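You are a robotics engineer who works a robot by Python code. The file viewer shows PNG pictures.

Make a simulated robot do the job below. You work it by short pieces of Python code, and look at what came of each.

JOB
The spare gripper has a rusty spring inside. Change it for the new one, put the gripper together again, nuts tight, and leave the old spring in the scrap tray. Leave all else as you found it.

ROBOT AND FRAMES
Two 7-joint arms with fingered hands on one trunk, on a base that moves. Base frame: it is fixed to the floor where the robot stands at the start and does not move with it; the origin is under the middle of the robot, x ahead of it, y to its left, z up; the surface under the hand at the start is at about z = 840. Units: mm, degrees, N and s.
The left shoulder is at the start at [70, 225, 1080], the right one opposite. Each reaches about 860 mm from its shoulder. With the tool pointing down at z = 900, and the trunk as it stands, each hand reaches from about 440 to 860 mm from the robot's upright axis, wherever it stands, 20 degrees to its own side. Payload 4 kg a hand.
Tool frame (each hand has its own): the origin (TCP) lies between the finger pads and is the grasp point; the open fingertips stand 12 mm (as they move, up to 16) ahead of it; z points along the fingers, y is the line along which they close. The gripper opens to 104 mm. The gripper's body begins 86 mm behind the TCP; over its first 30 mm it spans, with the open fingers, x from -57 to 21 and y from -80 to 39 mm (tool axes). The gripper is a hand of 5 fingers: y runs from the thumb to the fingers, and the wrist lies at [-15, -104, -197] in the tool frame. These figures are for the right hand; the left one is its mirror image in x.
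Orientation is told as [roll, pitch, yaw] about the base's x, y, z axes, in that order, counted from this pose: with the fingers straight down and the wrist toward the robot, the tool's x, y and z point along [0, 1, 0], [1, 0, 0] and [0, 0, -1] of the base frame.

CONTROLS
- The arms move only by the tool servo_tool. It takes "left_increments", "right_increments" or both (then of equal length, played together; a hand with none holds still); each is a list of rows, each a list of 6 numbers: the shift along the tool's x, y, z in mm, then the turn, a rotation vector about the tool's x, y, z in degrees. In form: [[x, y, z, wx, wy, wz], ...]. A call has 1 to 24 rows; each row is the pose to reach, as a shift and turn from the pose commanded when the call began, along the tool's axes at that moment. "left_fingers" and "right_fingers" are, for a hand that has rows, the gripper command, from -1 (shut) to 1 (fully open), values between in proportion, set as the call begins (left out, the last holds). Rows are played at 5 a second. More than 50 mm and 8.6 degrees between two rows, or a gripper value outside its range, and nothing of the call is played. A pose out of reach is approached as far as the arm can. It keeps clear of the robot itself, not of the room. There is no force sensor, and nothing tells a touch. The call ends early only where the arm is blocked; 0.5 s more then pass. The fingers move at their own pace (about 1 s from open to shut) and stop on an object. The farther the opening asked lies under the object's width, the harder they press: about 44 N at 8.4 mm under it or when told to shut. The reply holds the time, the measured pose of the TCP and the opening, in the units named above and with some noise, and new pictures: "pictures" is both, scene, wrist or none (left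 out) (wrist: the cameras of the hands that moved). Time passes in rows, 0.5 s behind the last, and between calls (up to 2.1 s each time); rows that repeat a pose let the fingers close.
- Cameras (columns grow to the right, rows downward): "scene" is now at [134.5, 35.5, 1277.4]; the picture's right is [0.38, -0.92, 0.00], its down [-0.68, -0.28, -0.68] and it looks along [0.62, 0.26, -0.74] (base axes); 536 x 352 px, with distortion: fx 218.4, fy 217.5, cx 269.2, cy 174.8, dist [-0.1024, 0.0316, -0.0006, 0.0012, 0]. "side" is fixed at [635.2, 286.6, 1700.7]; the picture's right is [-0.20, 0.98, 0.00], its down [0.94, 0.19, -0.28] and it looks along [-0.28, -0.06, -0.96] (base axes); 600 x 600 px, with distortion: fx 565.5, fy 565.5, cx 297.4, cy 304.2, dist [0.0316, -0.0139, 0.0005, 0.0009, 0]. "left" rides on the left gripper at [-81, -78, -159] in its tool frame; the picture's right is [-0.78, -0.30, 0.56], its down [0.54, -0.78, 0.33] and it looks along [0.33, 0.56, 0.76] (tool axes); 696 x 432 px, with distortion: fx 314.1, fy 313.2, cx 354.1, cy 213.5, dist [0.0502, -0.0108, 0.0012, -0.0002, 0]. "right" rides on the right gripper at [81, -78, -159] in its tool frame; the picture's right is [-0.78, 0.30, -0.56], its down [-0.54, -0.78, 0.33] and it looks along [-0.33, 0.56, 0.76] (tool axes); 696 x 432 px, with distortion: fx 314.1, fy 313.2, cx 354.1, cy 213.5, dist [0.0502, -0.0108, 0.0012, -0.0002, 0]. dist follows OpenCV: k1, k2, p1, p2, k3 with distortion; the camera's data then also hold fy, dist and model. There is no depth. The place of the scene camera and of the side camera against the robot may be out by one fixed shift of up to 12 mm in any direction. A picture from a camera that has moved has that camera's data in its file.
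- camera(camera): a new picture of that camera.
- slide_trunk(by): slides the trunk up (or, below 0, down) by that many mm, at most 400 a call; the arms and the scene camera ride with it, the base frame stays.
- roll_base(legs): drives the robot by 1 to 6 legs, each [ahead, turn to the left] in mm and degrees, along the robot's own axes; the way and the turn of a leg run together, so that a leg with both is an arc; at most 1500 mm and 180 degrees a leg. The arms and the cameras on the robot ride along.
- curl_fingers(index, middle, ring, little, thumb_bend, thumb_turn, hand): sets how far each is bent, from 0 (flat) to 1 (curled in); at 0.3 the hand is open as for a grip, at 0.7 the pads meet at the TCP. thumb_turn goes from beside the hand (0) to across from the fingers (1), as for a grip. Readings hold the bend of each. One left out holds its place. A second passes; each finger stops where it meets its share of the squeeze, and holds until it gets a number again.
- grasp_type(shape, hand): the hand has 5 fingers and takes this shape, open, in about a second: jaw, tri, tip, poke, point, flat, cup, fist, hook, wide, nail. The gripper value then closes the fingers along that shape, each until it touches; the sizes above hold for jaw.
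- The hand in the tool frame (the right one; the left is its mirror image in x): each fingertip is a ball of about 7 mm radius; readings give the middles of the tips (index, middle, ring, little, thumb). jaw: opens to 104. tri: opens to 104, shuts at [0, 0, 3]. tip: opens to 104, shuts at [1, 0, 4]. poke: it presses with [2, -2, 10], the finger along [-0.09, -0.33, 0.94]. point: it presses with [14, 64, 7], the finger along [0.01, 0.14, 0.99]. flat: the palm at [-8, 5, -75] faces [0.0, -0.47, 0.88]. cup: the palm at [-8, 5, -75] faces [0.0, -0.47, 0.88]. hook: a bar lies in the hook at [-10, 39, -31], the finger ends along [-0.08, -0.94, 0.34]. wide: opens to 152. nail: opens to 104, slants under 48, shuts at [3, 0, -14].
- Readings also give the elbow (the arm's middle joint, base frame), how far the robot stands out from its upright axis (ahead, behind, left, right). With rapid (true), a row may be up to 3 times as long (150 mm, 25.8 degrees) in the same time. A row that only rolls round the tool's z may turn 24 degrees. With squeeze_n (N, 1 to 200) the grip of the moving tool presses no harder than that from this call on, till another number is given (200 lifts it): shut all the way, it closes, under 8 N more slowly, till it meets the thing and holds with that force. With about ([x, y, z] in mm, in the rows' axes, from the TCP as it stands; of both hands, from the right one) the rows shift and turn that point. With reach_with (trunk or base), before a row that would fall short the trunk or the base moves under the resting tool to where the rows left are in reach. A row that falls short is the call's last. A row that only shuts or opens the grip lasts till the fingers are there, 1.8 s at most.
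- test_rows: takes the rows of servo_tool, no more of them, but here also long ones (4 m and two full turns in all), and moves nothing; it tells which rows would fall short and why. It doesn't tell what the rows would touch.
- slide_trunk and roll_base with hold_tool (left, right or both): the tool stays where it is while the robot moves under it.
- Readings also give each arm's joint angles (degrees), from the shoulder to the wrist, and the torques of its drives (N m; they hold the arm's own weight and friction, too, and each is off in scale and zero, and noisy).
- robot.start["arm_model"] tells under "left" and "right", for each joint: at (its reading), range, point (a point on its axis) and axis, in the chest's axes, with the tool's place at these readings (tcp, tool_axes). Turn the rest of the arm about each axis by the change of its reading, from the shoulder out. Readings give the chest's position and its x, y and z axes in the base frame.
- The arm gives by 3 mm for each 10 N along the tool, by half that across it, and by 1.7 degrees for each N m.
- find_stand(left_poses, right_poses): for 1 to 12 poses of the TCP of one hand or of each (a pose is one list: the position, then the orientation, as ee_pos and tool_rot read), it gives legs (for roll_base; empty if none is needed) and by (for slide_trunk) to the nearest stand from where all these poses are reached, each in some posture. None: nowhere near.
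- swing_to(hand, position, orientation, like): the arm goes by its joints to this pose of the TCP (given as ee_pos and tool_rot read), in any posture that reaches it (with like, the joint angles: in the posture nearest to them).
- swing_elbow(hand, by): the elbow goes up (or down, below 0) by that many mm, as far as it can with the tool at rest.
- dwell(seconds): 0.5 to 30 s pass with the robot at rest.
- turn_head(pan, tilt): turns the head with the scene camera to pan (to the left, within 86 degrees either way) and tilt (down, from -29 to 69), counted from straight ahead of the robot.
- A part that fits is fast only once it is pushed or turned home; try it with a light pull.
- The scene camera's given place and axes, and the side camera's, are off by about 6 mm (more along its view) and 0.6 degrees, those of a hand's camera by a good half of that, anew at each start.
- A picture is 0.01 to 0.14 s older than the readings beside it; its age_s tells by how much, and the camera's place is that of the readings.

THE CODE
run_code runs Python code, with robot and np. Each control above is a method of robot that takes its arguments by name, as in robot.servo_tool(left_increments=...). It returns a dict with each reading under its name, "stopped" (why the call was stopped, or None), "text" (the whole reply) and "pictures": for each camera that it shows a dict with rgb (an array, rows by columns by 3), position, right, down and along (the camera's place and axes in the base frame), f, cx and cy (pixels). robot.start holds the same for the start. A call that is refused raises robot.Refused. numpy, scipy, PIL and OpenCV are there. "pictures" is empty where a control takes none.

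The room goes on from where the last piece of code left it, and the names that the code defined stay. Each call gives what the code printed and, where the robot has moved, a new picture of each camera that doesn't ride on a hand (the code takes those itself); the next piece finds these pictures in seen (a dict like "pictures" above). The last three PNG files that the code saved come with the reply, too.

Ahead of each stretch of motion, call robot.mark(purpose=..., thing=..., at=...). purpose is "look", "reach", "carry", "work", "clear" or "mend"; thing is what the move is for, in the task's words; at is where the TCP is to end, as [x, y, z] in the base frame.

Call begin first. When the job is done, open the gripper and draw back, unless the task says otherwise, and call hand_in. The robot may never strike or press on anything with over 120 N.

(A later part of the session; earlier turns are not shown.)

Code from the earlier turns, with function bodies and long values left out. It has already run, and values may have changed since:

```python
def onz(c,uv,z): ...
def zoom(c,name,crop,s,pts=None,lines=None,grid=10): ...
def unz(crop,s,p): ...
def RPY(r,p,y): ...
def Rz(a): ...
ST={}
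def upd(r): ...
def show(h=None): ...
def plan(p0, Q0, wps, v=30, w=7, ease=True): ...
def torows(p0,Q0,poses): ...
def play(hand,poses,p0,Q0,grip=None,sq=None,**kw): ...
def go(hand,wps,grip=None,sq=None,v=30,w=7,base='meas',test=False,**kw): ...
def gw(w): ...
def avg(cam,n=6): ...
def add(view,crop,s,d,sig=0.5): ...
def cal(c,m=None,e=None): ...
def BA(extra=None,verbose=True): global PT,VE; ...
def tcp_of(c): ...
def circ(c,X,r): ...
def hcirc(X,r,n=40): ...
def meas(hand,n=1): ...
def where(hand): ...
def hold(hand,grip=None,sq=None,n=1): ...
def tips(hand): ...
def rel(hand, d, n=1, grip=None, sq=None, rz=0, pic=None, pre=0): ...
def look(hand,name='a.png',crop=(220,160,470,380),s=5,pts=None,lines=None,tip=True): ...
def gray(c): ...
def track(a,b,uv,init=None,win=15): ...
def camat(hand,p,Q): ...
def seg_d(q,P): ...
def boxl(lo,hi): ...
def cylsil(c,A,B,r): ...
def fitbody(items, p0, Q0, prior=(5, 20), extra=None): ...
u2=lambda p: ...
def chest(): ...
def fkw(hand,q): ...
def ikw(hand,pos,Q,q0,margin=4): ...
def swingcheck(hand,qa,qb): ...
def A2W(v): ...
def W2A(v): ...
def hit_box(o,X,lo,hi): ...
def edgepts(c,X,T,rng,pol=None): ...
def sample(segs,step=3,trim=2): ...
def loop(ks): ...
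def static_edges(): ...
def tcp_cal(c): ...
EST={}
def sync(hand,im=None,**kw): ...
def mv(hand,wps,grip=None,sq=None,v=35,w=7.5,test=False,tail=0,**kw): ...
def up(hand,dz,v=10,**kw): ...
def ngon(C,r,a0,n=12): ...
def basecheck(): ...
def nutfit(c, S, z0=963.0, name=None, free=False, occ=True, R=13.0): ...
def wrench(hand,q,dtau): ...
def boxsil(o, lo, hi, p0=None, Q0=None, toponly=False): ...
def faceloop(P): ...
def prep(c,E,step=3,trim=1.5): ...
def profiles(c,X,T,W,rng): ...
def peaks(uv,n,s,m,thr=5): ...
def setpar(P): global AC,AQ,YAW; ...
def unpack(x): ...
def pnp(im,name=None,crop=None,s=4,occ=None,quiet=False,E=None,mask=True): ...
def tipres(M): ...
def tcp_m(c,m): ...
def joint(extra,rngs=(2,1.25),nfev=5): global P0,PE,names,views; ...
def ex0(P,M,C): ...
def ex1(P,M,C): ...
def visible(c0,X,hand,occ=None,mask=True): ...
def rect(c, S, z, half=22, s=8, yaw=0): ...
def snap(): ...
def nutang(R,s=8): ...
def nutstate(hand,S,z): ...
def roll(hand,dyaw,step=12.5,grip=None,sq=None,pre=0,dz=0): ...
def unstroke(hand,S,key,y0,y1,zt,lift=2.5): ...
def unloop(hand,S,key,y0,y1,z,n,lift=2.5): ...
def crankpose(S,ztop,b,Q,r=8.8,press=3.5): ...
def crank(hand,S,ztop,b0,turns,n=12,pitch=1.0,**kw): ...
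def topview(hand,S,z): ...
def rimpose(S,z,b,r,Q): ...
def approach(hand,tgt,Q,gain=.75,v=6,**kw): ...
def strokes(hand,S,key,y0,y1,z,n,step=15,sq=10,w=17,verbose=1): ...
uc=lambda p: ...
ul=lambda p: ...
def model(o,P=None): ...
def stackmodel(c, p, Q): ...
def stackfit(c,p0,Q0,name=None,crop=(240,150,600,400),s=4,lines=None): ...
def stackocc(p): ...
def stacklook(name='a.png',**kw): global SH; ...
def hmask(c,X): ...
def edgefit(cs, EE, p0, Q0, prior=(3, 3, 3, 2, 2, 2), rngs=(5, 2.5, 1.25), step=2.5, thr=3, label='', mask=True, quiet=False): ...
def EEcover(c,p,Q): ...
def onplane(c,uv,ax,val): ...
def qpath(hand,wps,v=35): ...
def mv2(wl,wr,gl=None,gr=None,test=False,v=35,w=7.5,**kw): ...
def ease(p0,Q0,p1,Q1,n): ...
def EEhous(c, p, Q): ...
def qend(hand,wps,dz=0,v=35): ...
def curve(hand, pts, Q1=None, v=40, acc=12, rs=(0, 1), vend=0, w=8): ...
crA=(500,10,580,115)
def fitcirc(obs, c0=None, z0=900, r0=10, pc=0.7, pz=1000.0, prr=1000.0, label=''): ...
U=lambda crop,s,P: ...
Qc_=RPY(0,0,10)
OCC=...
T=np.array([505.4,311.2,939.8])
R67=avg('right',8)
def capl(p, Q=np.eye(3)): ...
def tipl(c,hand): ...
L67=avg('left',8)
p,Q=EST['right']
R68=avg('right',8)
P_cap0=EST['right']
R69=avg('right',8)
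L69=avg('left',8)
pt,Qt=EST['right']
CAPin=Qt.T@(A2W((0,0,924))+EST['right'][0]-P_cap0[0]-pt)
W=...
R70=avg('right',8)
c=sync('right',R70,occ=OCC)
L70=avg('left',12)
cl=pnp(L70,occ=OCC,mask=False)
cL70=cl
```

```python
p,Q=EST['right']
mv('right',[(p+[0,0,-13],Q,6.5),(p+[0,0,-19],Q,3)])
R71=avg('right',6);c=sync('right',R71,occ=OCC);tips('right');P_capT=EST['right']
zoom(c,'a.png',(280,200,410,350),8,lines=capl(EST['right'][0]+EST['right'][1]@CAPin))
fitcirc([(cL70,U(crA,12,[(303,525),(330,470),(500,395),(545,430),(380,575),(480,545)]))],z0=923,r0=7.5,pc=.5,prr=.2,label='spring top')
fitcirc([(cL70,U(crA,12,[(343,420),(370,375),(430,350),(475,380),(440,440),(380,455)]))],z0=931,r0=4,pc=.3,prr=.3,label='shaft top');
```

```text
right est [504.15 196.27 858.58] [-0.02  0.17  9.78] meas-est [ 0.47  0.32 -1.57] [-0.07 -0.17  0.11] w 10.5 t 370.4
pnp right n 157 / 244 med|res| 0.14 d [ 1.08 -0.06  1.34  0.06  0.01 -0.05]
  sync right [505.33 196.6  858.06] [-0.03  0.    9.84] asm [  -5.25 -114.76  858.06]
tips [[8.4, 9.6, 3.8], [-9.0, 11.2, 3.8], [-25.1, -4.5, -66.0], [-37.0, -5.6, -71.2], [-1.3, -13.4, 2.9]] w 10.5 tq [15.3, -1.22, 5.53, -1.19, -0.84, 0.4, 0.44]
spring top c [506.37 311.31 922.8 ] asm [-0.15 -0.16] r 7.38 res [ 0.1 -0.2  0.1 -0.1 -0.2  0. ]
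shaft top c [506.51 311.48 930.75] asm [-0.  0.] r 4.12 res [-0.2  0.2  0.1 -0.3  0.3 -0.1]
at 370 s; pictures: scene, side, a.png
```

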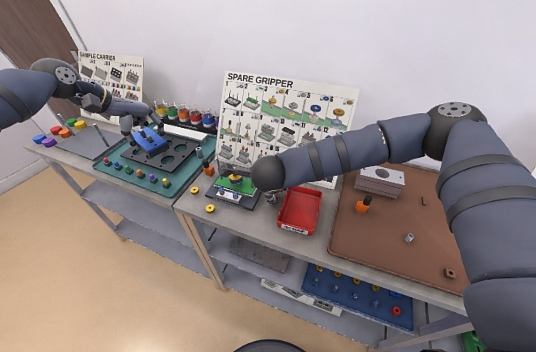

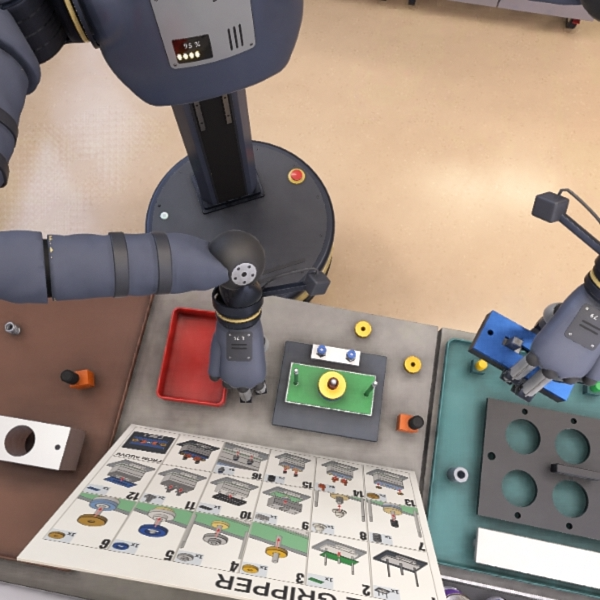

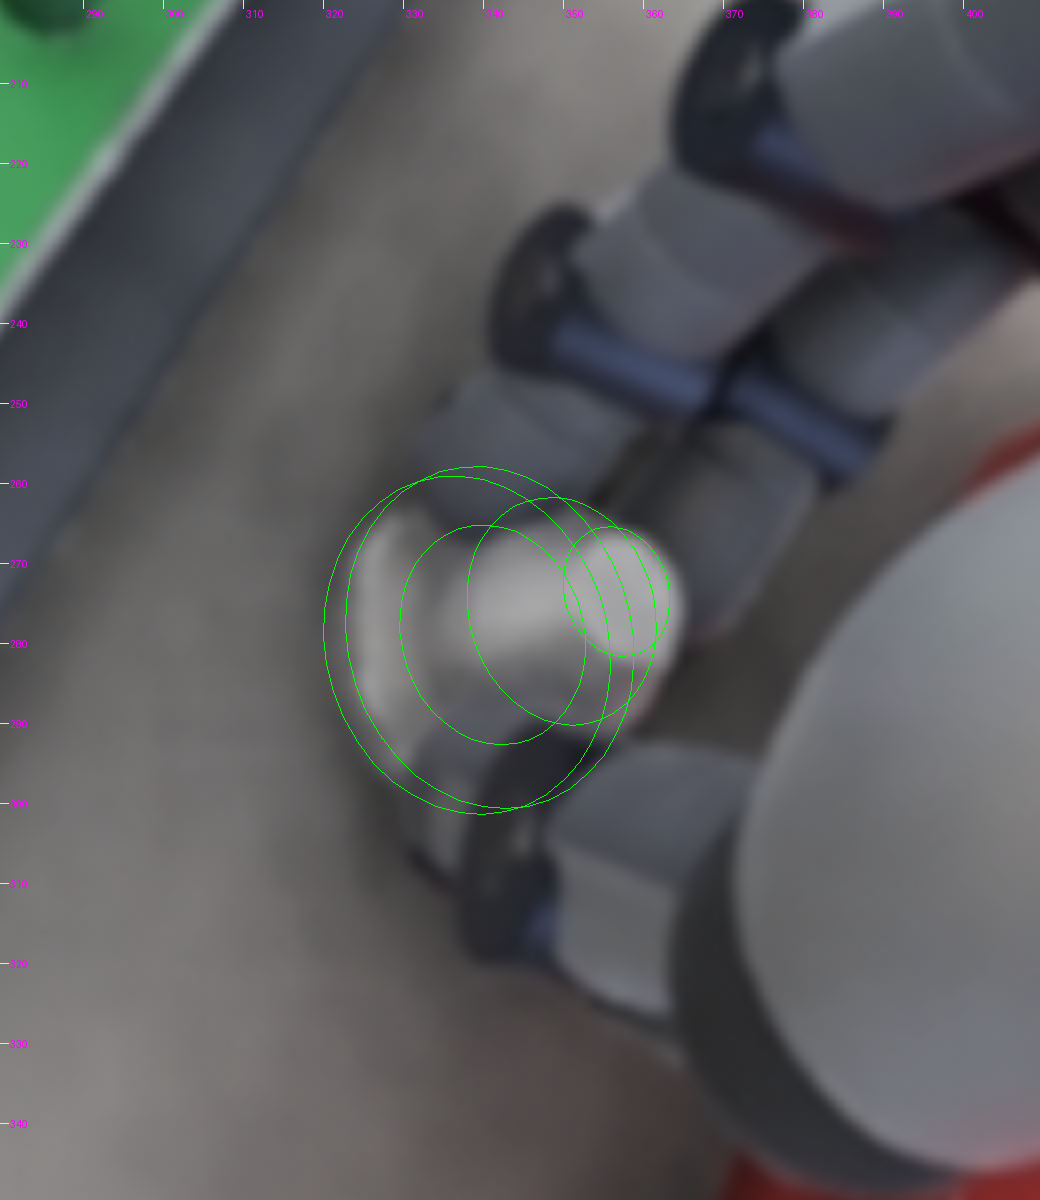

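```python
robot.mark(purpose='clear',thing='white cap',at=[505,196,885])
p,Q=EST['right']
mv('right',[(p+[0,0,.7],Q,1),(p+[0,0,1.4],Q,1),(p+[0,0,8],Q,7),(p+[0,0,26],Q,18)],grip=gw(27))
R72=avg('right',6);c=sync('right',R72,occ=OCC);cR72=c
zoom(c,'a.png',(260,220,390,350),8,lines=capl(P_capT[0]+P_capT[1]@CAPin+[0,0,1]))
robot.mark(purpose='reach',thing='rusty spring',at=[505.4,311.2,918.5])
W=curve('right',[(505,198,950),(505,222,990),(505.3,280,992),(505.4,308,968),(505.4,311.2,945)],Qc_,v=34,acc=16)
print([w[0].round().tolist() for w in W])
mv('right',W)
OCC=[((-21,-21,868),(21,21,903)),((-9,-9,902),(9,9,932))]
R73=avg('right',8);c=sync('right',R73,occ=OCC);tips('right');cR73=c
def sprl(p,Q=np.eye(3),h=21): return [p+hcirc((0,0,z),r)@Q.T for z,r in((0,7.5),(h,7.5),(h,5))]
zoom(c,'b.png',(270,210,400,340),8,lines=sprl(A2W((0,0,902)))+[hcirc(A2W((0,0,931)),4)])
```

```text
right est [505.33 196.6  884.06] [-0.03  0.    9.84] meas-est [-1.02 -0.8  -2.23] [0.12 0.22 0.02] w 28.3 t 372.4
pnp right n 177 / 262 med|res| 0.09 d [ 1.9  -0.29  2.09  0.02 -0.06 -0.03]
  sync right [505.04 194.92 883.52] [0.09 0.16 9.83] asm [  -5.59 -116.43  883.52]
[[505.0, 195.0, 899.0], [505.0, 196.0, 928.0], [505.0, 200.0, 960.0], [505.0, 216.0, 987.0], [505.0, 247.0, 991.0], [505.0, 279.0, 992.0], [505.0, 304.0, 975.0], [505.0, 311.0, 955.0], [505.0, 311.0, 945.0]]
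right est [505.4 311.2 945. ] [-0.  0. 10.] meas-est [ 1.32 -0.18 -0.78] [-0.13 -0.13  0.26] w 28.3 t 374.6
pnp right n 191 / 218 med|res| 0.17 d [-0.82 -0.12  1.38  0.   -0.02 -0.03]
  sync right [506.26 311.48 945.35] [-0.13 -0.15 10.23] asm [ -0.26   0.01 945.35]
tips [[9.4, 20.2, 4.2], [-7.9, 21.4, 4.1], [-24.6, -7.6, -56.2], [-35.9, -7.9, -62.2], [0.6, -21.6, 3.2]] w 28.3 tq [16.29, 0.18, 5.4, -2.95, -0.98, 0.14, 0.47]
at 375 s; pictures: scene, side, a.png, b.png
```

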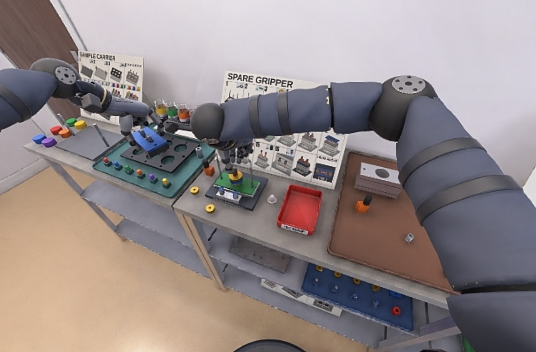

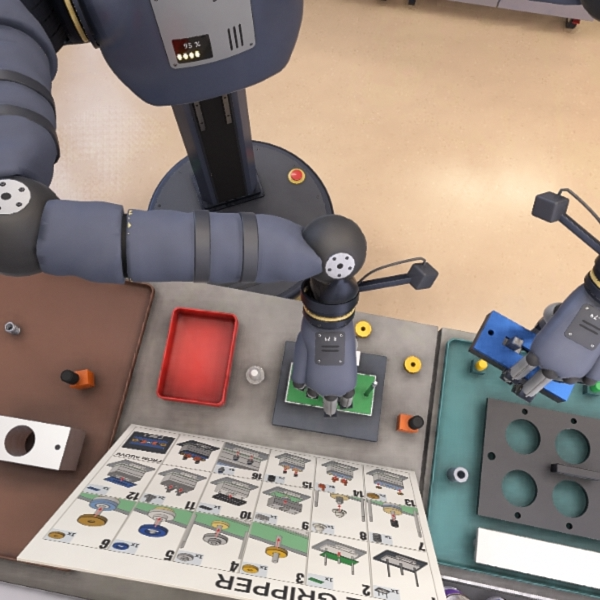

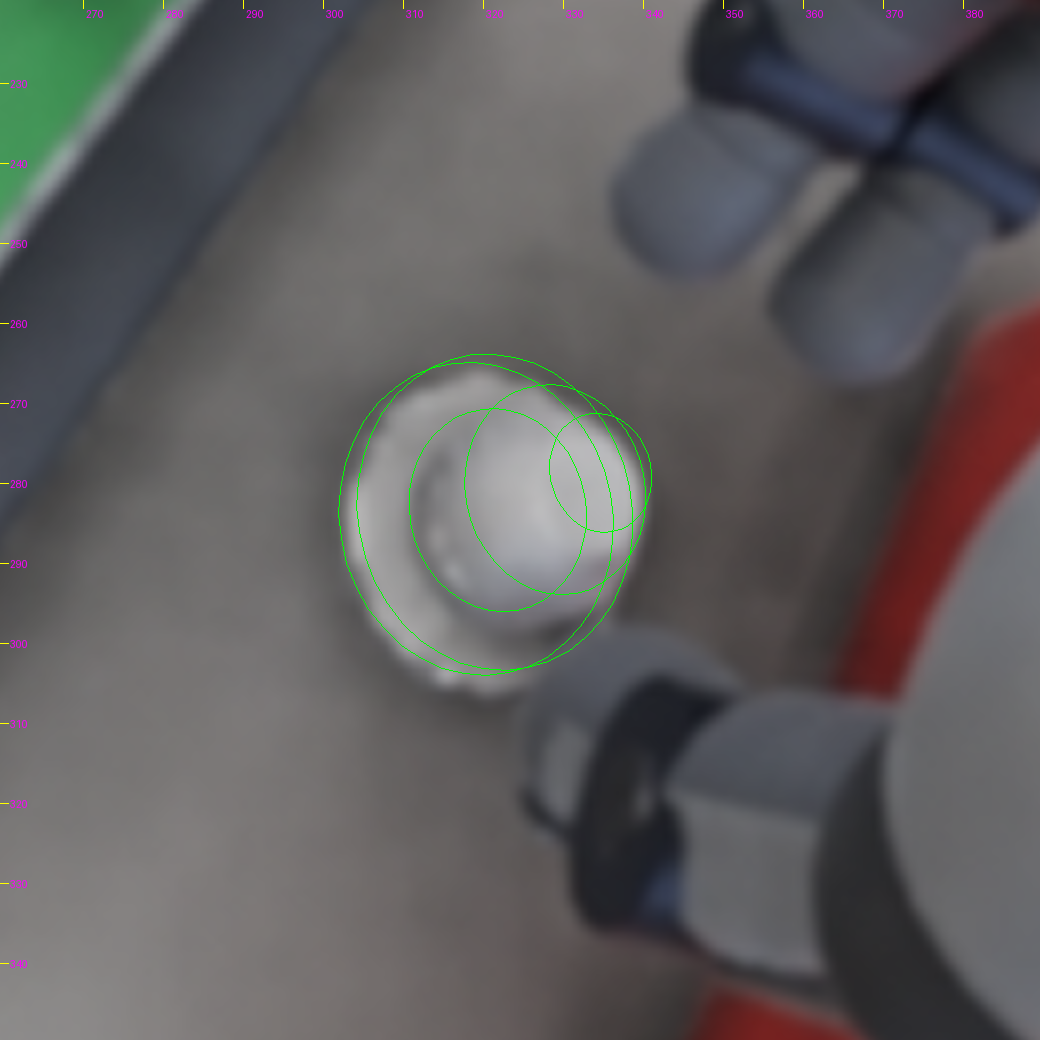

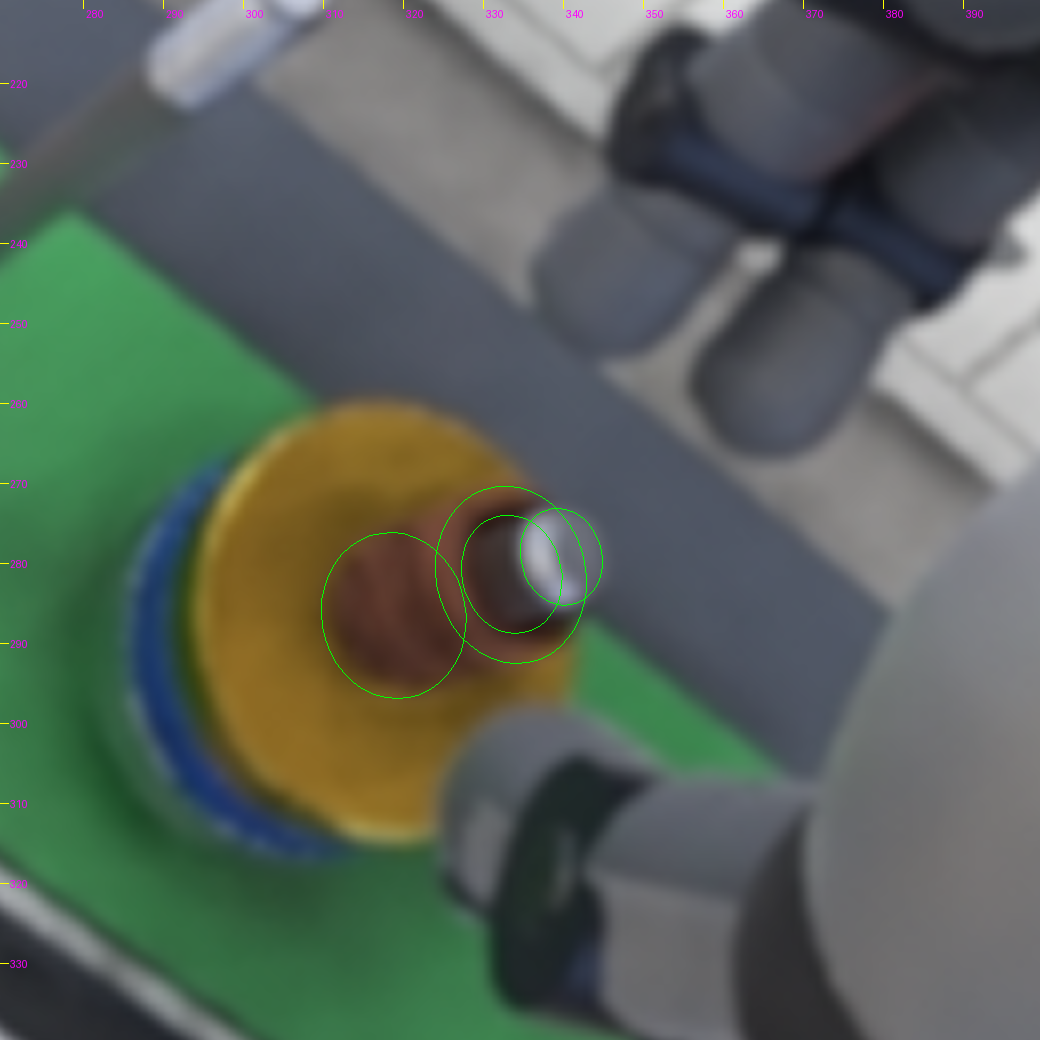

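```python
T=np.array([505.6,311.3,919.5])
approach('right',T,Qc_,v=7)
R74=avg('right',6);c=sync('right',R74,occ=OCC);tips('right')
p,Q=EST['right'];d=(T-p)*.7;d[2]=0
mv('right',[(p+d,Q,2)],grip=gw(5),tail=3)
R75=avg('right',8);c=sync('right',R75,occ=OCC);tips('right');P_sp0=EST['right'];cR75=c
zoom(c,'a.png',(280,200,410,350),8,lines=sprl(A2W((0,0,902)))+[hcirc(A2W((0,0,931)),4)])
L75=avg('left',8);cl=pnp(L75,occ=OCC,mask=False);zoom(cl,'b.png',(480,0,640,130),8)
```

```text
right est [505.76 311.35 919.5 ] [-0.  0. 10.] meas-est [-1.51  0.15 -1.87] [ 0.32 -0.02 -0.18] w 28.3 t 375.8
pnp right n 159 / 193 med|res| 0.15 d [ 0.36  0.29  0.55  0.02 -0.03 -0.04]
  sync right [504.4  311.66 918.74] [ 0.33 -0.05  9.78] asm [ -2.11   0.26 918.74]
tips [[9.4, 20.2, 4.2], [-7.9, 21.4, 4.1], [-24.6, -7.6, -56.2], [-35.9, -7.9, -62.2], [0.6, -21.6, 3.2]] w 28.3 tq [17.03, -0.64, 5.63, -3.21, -0.86, 0.29, 0.45]
right est [505.24 311.41 918.74] [ 0.33 -0.05  9.78] meas-est [-0.91  0.15 -0.84] [-0.08  0.08 -0.  ] w 10.6 t 377.5
pnp right n 159 / 193 med|res| 0.15 d [ 1.09 -0.09  0.87  0.02 -0.04 -0.04]
  sync right [505.34 311.31 918.91] [ 0.26 -0.01  9.74] asm [ -1.18  -0.13 918.91]
tips [[8.9, 10.2, 2.8], [-9.3, 9.8, 2.8], [-25.5, -6.9, -61.6], [-35.9, -6.9, -68.2], [0.4, -9.7, 1.2]] w 10.6 tq [17.21, -0.17, 5.45, -3.08, -0.98, 0.4, 0.48]
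pnp left n 184 / 246 med|res| 0.13 d [ 0.5  -0.57 -0.66 -0.01  0.03  0.02]
at 378 s; pictures: scene, side, a.png, b.png
```

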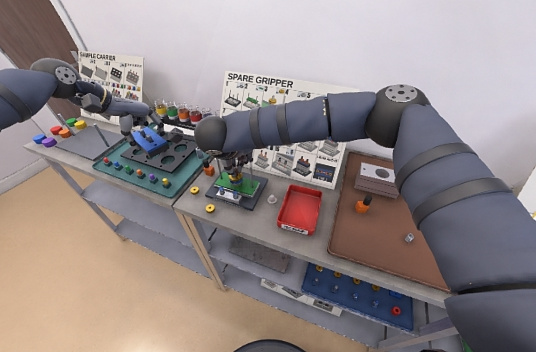

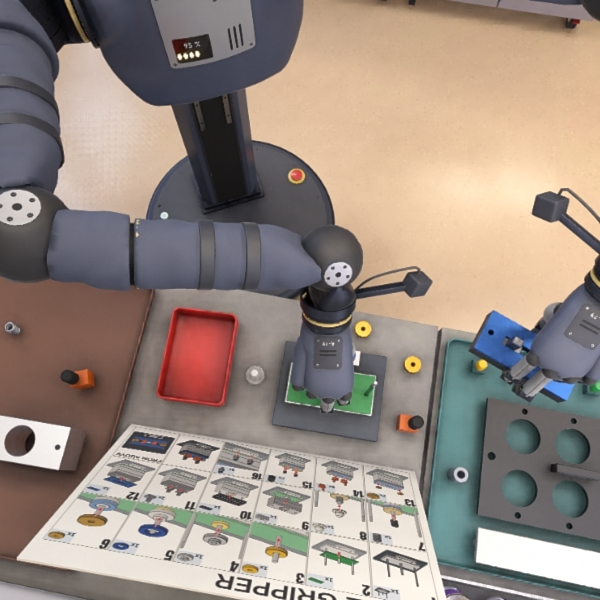

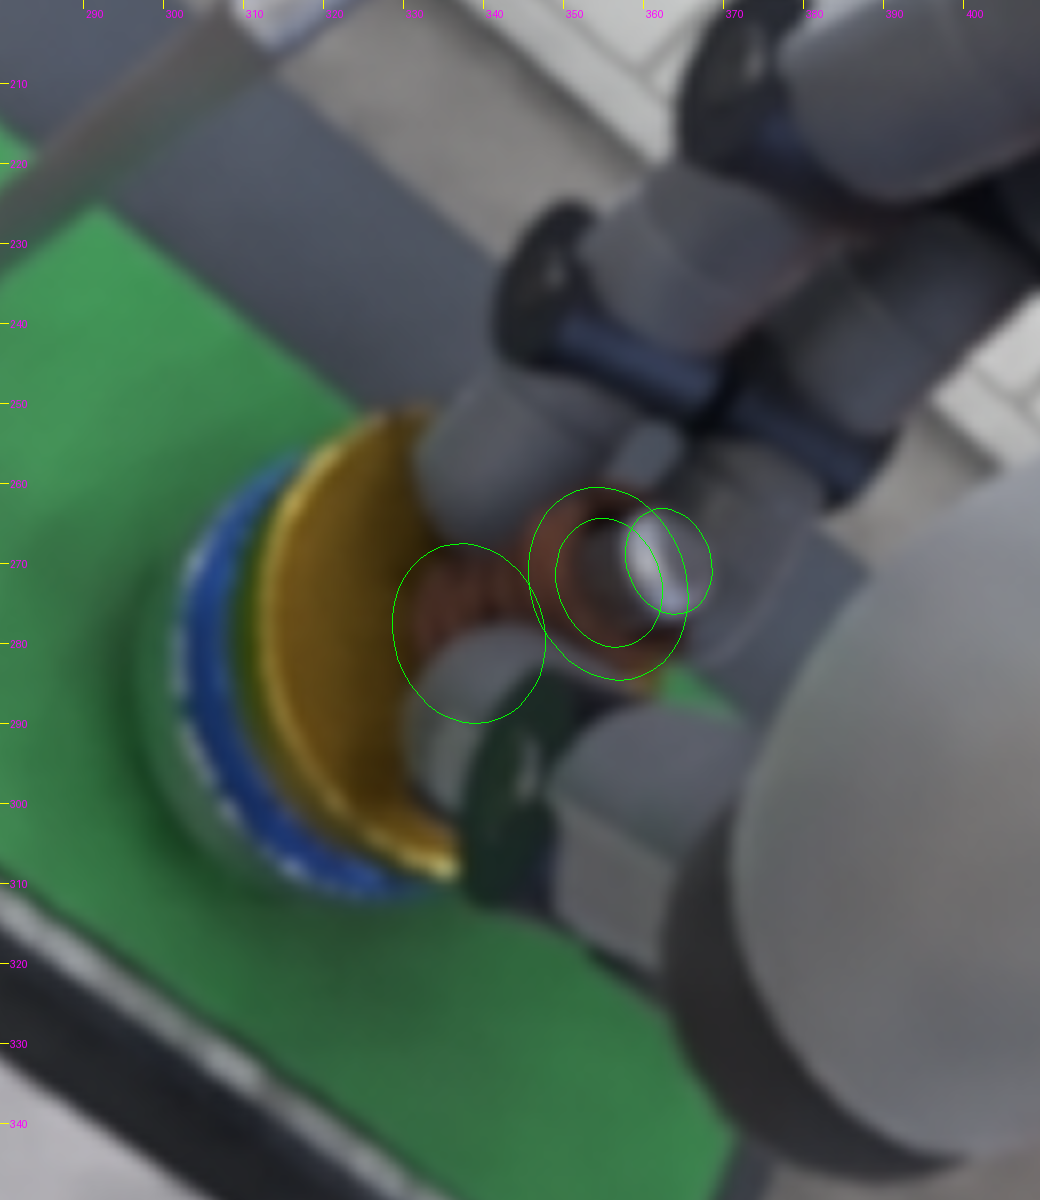

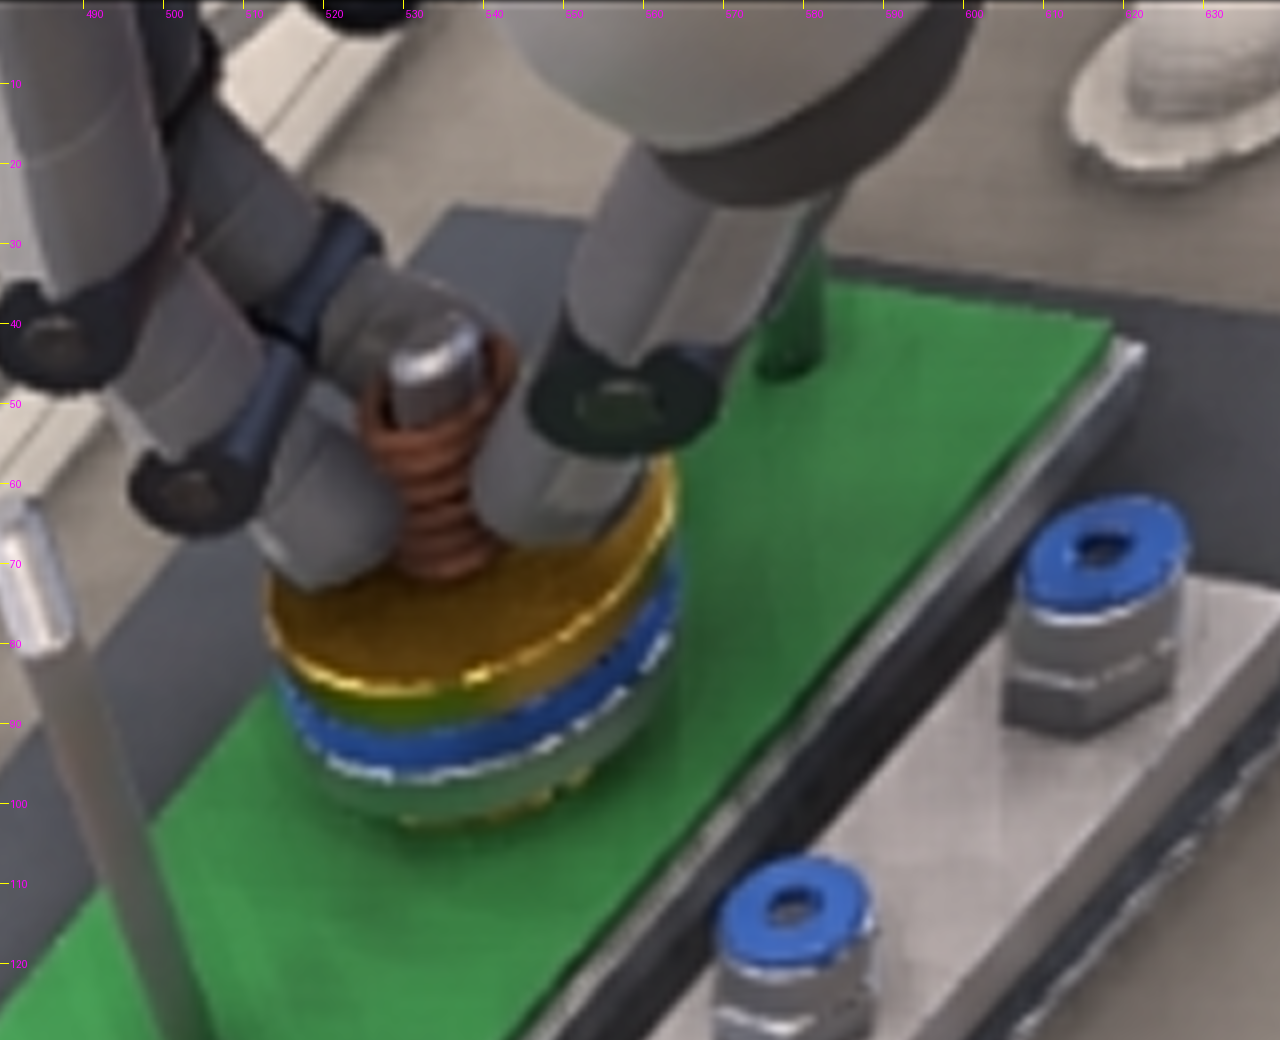

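```python
robot.mark(purpose='carry',thing='rusty spring',at=[497,108,863])
up('right',36,6)
R76=avg('right',8);c=sync('right',R76,occ=OCC);tips('right');cR76=c
pt,Qt=EST['right'];SPin=P_sp0[1].T@(A2W((0,0,902.3))-P_sp0[0]);print(SPin)
zoom(c,'a.png',(280,200,410,350),8,lines=sprl(pt+Qt@SPin)+[hcirc(A2W((0,0,931)),4)])
L76=avg('left',8);cl=pnp(L76,occ=OCC,mask=False);cL76=cl;zoom(cl,'b.png',(490,0,590,110),10,lines=sprl(pt+Qt@SPin)+[hcirc(A2W((0,0,931)),4)])
S76=avg('side',6);cs=cal(S76);zoom(cs,'c.png',(140,290,290,430),7)
```

```text
right est [505.34 311.31 954.91] [ 0.26 -0.01  9.74] meas-est [-2.12  1.39 -1.41] [ 0.18  0.15 -0.02] w 8.4 t 379.2
pnp right n 180 / 212 med|res| 0.16 d [ 1.44 -0.52  1.05 -0.   -0.05 -0.02]
  sync right [504.2  312.44 955.03] [0.43 0.09 9.71] asm [ -2.28   1.04 955.03]
tips [[8.2, 7.6, 3.5], [-8.8, 9.9, 2.7], [-25.8, -5.0, -64.4], [-37.3, -4.9, -69.8], [-0.9, -9.8, 1.9]] w 8.4 tq [16.41, -0.54, 6.0, -3.09, -0.89, 0.21, 0.42]
[-0.11  1.19 16.61]
pnp left n 191 / 246 med|res| 0.12 d [ 0.42 -0.56 -0.61 -0.01  0.03  0.02]
at 379 s; pictures: scene, side, a.png, b.png, c.png
```

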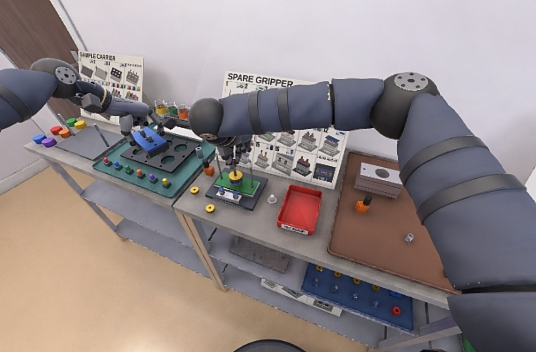

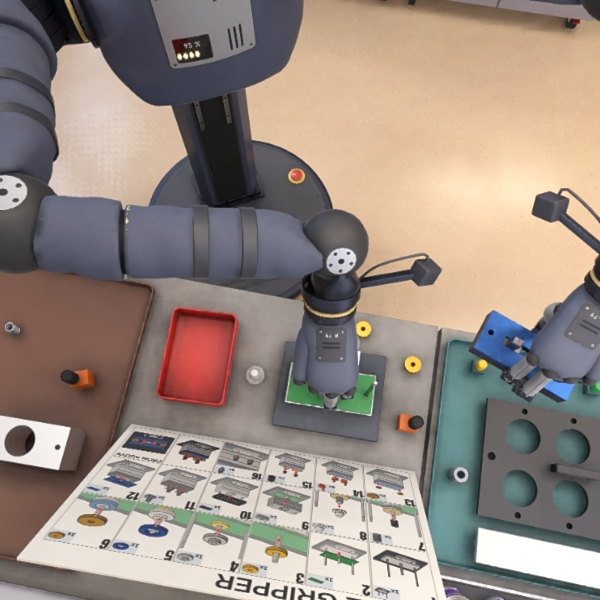

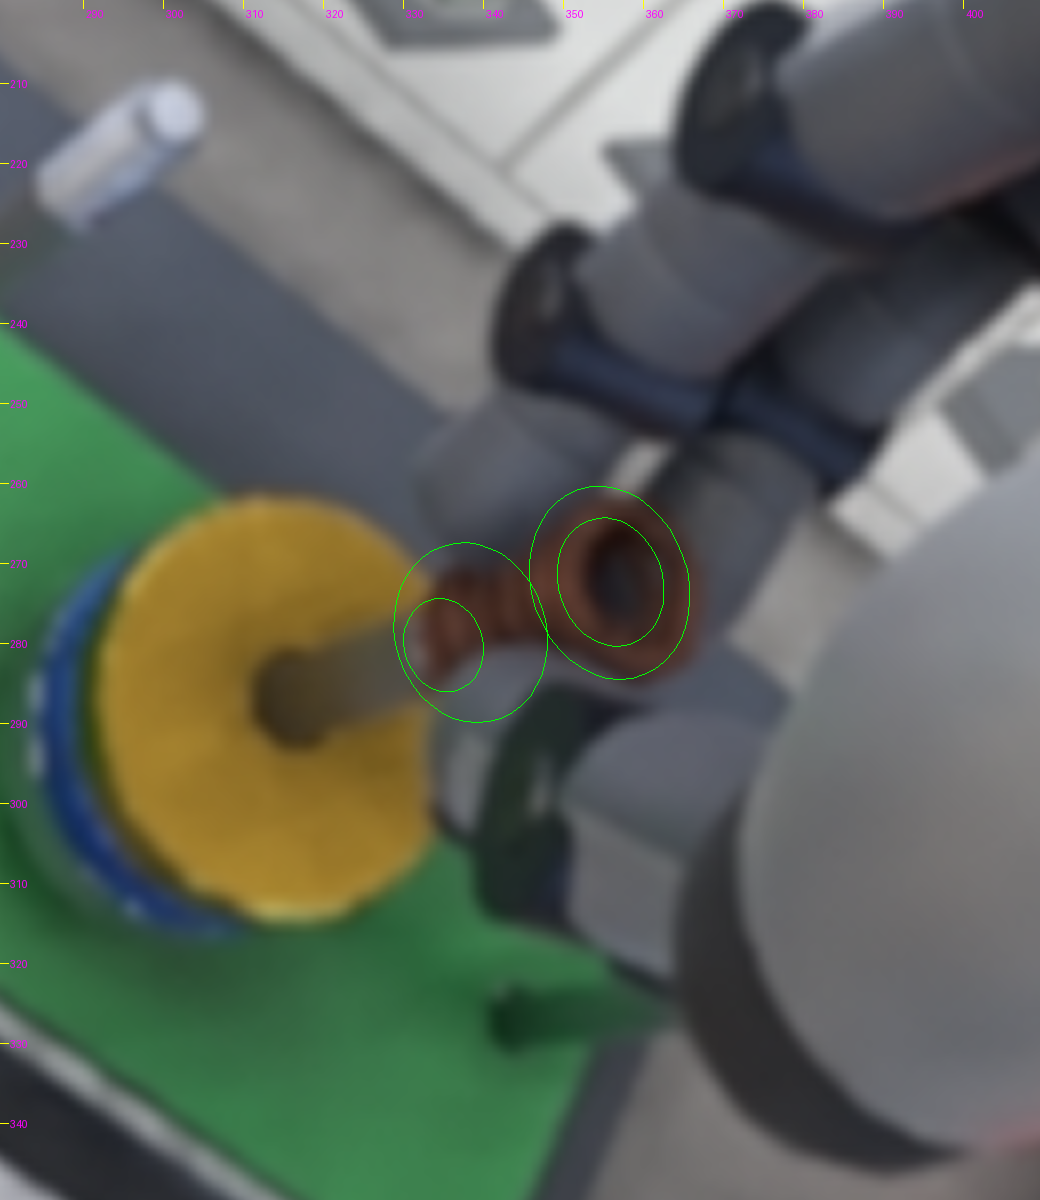

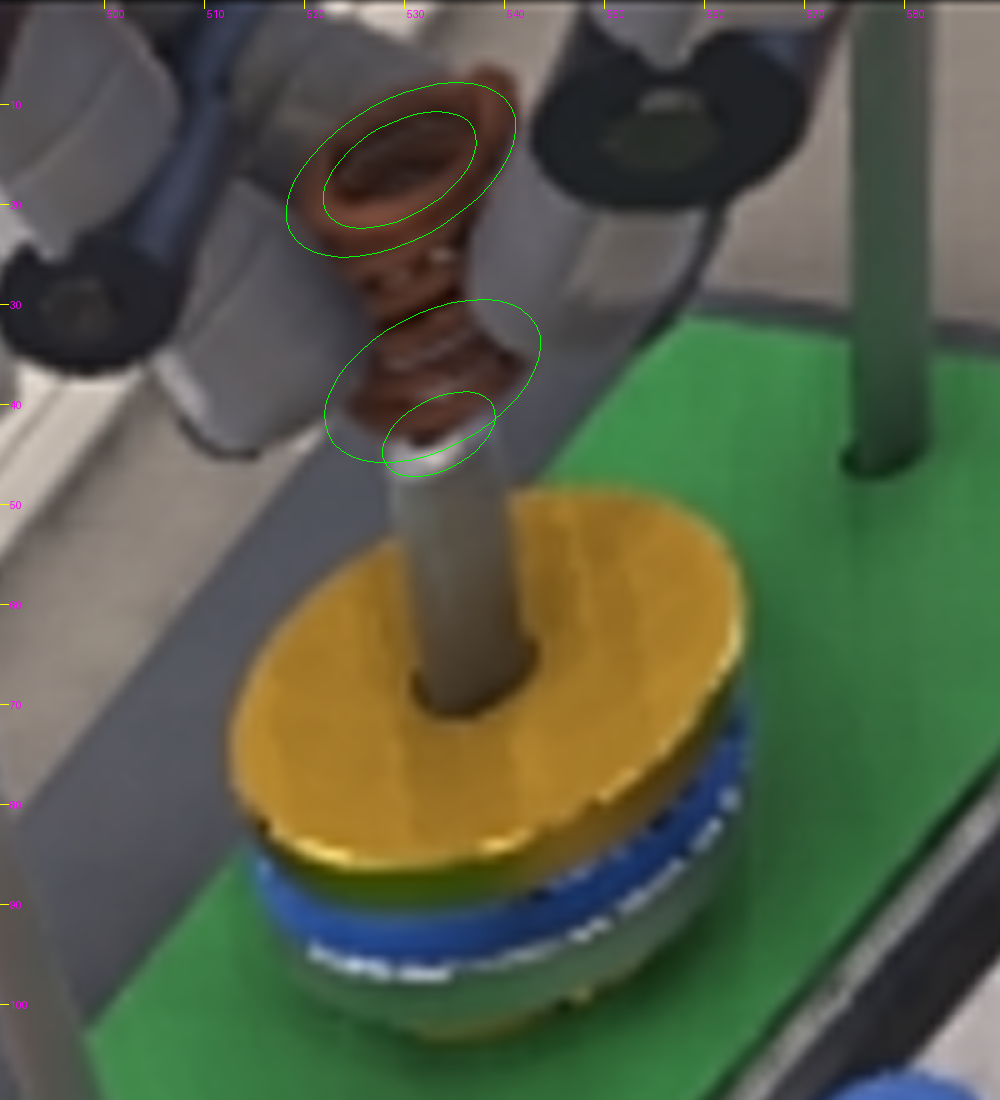

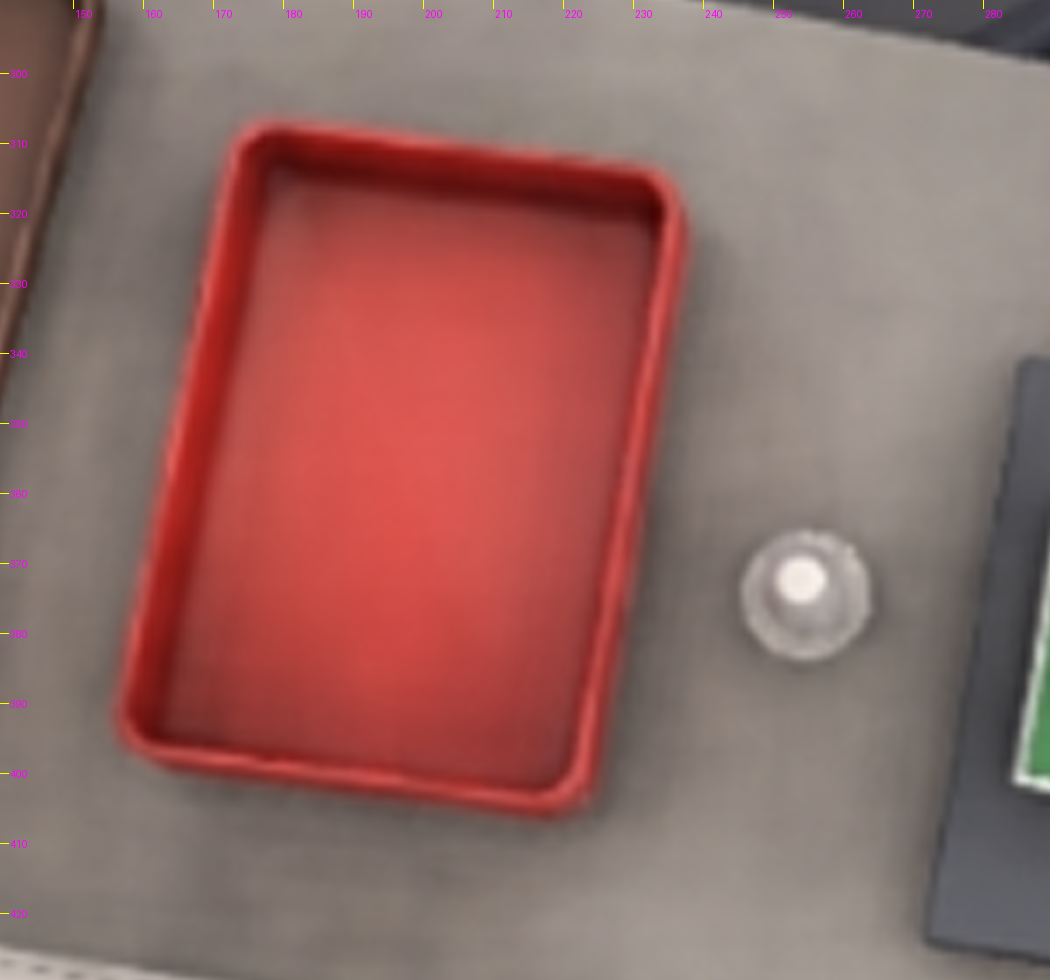

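```python
print(onz(cs,unz((140,290,290,430),7,(400,480)),845),'cap',onz(cs,unz((140,290,290,430),7,(806,596)),846.5))
Qs=RPY(0,0,-22)
W=curve('right',[(505,308,985),(505,283,1001),(505,225,996),(503,150,950),(500,112,900),(500,108,875)],Qs,v=36,acc=13,rs=(.3,.95),vend=2)+[(np.array([500,108,867.]),Qs,5),(np.array([500,108,862.]),Qs,3)]
print([w[0].round().tolist() for w in W])
if mv('right',W,test=True):
    mv('right',W,w=8.5)
    R77=avg('right',8);c=sync('right',R77,occ=OCC);pt,Qt=EST['right'];print(tcp_of(R77)[0]);tips('right')
    zoom(c,'a.png',(280,200,410,350),8,lines=sprl(pt+Qt@SPin))
    C77=avg('scene',6);zoom(C77,'b.png',(255,160,335,245),11)
```

```text
[497.72 103.36 845.  ] cap [505.69 196.07 846.5 ]
[[505.0, 312.0, 967.0], [505.0, 304.0, 990.0], [505.0, 274.0, 1001.0], [505.0, 240.0, 998.0], [505.0, 207.0, 991.0], [504.0, 178.0, 973.0], [503.0, 152.0, 951.0], [501.0, 128.0, 927.0], [500.0, 113.0, 904.0], [500.0, 109.0, 885.0], [500.0, 108.0, 875.0], [500.0, 108.0, 867.0], [500.0, 108.0, 862.0]]
15 every row is in reach
right fingertips at the last pose, as now bent (base frame): [[513.0, 112.0, 859.0], [509.0, 95.0, 859.0], [489.0, 86.0, 927.0], [484.0, 75.0, 932.0], [493.0, 110.0, 859.0]]
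right est [500. 108. 862.] [  0.   0. -22.] meas-est [ 3.53 -0.46 -0.04] [-0.27 -0.47  0.21] w 8.3 t 382.7
pnp right n 36 / 57 med|res| 0.16 d [-0.26 -1.28  0.03 -0.01 -0.   -0.01]
  sync right [503.08 106.05 862.66] [ -0.28  -0.47 -21.8 ] asm [ -10.7  -205.18  862.66]
[503.36 107.37 862.61]
tips [[9.4, 8.7, 3.0], [-8.8, 9.9, 2.7], [-25.8, -5.0, -64.4], [-37.3, -4.9, -69.8], [1.2, -10.4, 1.8]] w 8.3 tq [14.17, -0.72, 5.2, -1.47, -0.6, 0.65, 0.53]
at 383 s; pictures: scene, side, a.png, b.png
```

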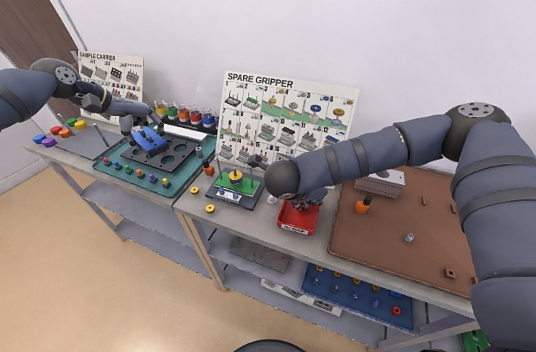

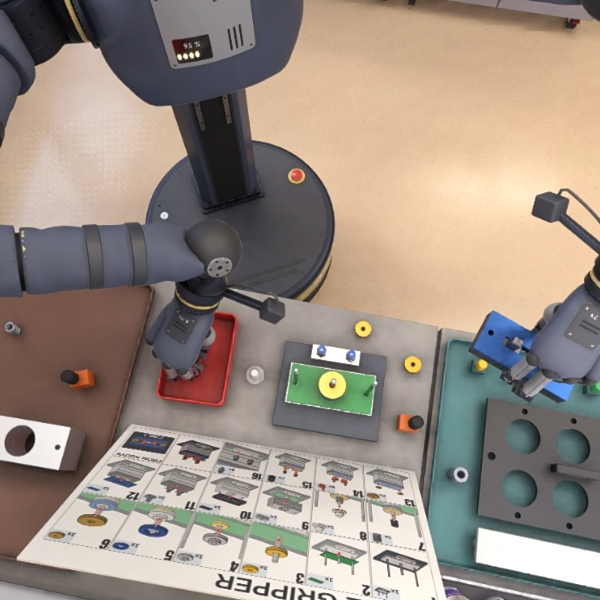

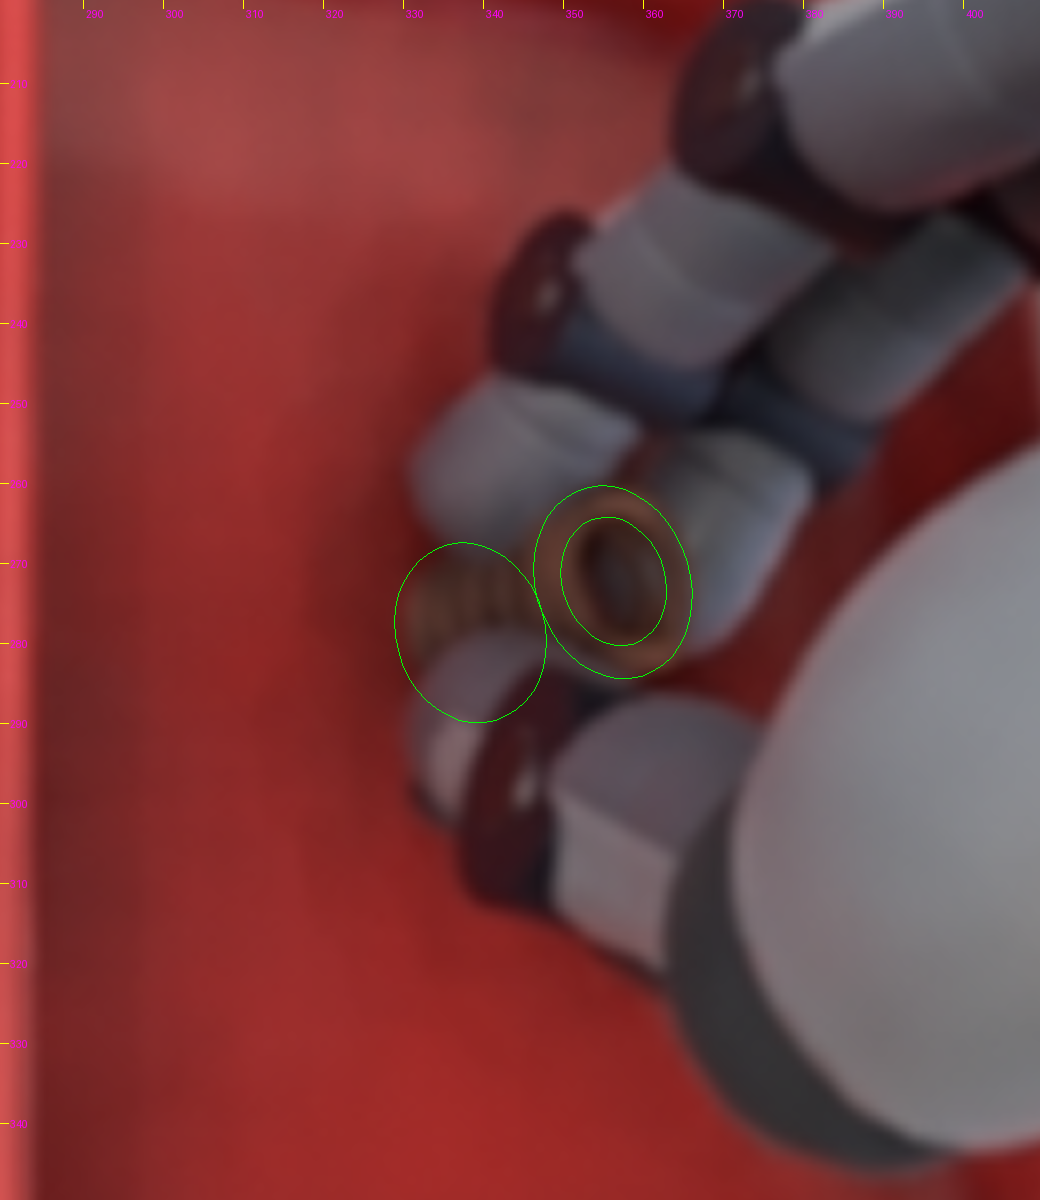

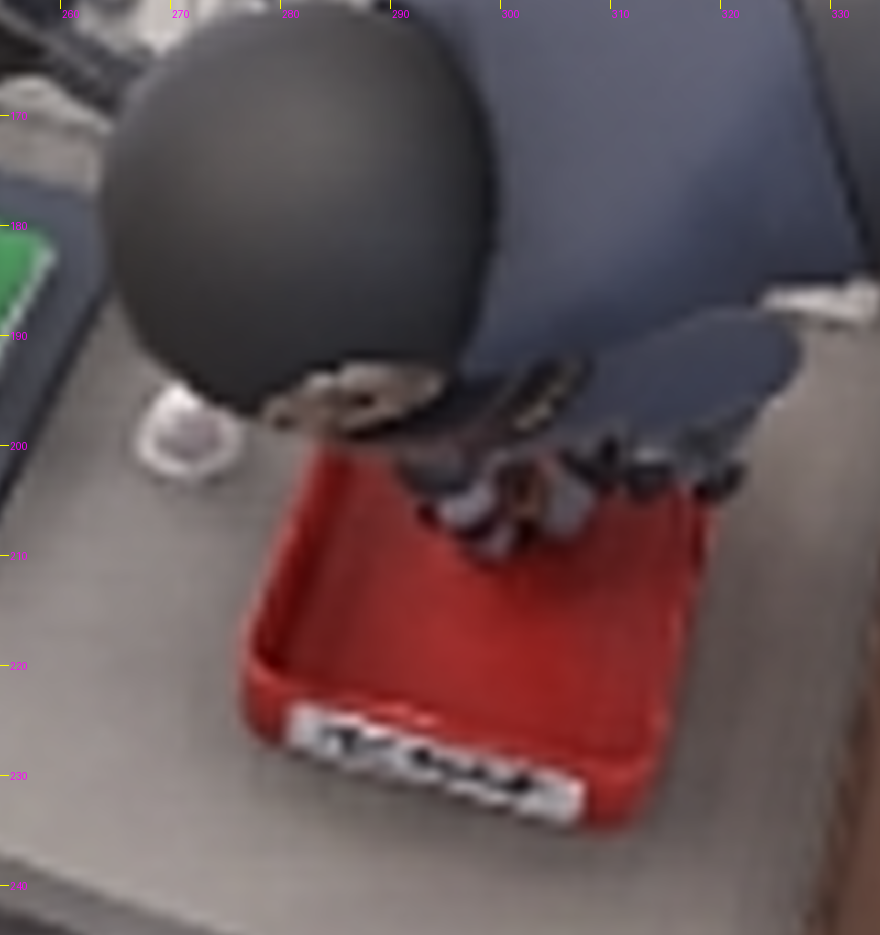

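```python
p,Q=EST['right'];p=tcp_of(R77)[0];EST['right']=(p,Q)
mv('right',[(p+[0,0,-2.5],Q,3)])
robot.mark(purpose='clear',thing='rusty spring',at=[503,107,890])
p,Q=EST['right']
mv('right',[(p,Q,1),(p+[0,0,1],Q,1),(p+[0,0,9],Q,8),(p+[0,0,28],Q,19)],grip=gw(28))
R78=avg('right',5);zoom(R78,'a.png',(220,160,450,400),4)
Qn=RPY(0,0,-55);NS=np.array([508.4,-182.5,843.5])
W=curve('right',[(503,85,925),(500,-20,940),(503,-130,928),(507.6,-178,903),(507.6,-181.5,892)],Qn,v=42,acc=18,rs=(0,.8))
print([w[0].round().tolist() for w in W]);print(qend('right',W+[(np.array([507.6,-181.5,859]),Qn)]))
mv('right',W+[(np.array([507.6,-181.5,859]),Qn)],test=True,w=8.5)
```

```text
right est [503.36 107.37 860.11] [ -0.28  -0.47 -21.8 ] meas-est [-0.23 -0.3   0.31] [-0.03 -0.12 -0.03] w 7.6 t 383.4
right est [503.36 107.37 888.11] [ -0.28  -0.47 -21.8 ] meas-est [-0.48 -0.11  0.75] [ 0.04  0.03 -0.08] w 28.8 t 385.5
[[503.0, 101.0, 904.0], [503.0, 77.0, 928.0], [501.0, 38.0, 936.0], [500.0, -3.0, 940.0], [500.0, -44.0, 939.0], [501.0, -84.0, 936.0], [503.0, -124.0, 929.0], [506.0, -159.0, 918.0], [508.0, -178.0, 904.0], [508.0, -182.0, 892.0]]
(array([ 106.,   79., -126.,  135., -125.,  103.,  -37.]), array([0.]))
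11 every row is in reach
right fingertips at the last pose, as now bent (base frame): [[527.0, -193.0, 852.0], [513.0, -204.0, 852.0], [483.0, -190.0, 912.0], [474.0, -196.0, 919.0], [495.0, -163.0, 855.0]]
at 385 s; pictures: scene, side, a.png
```

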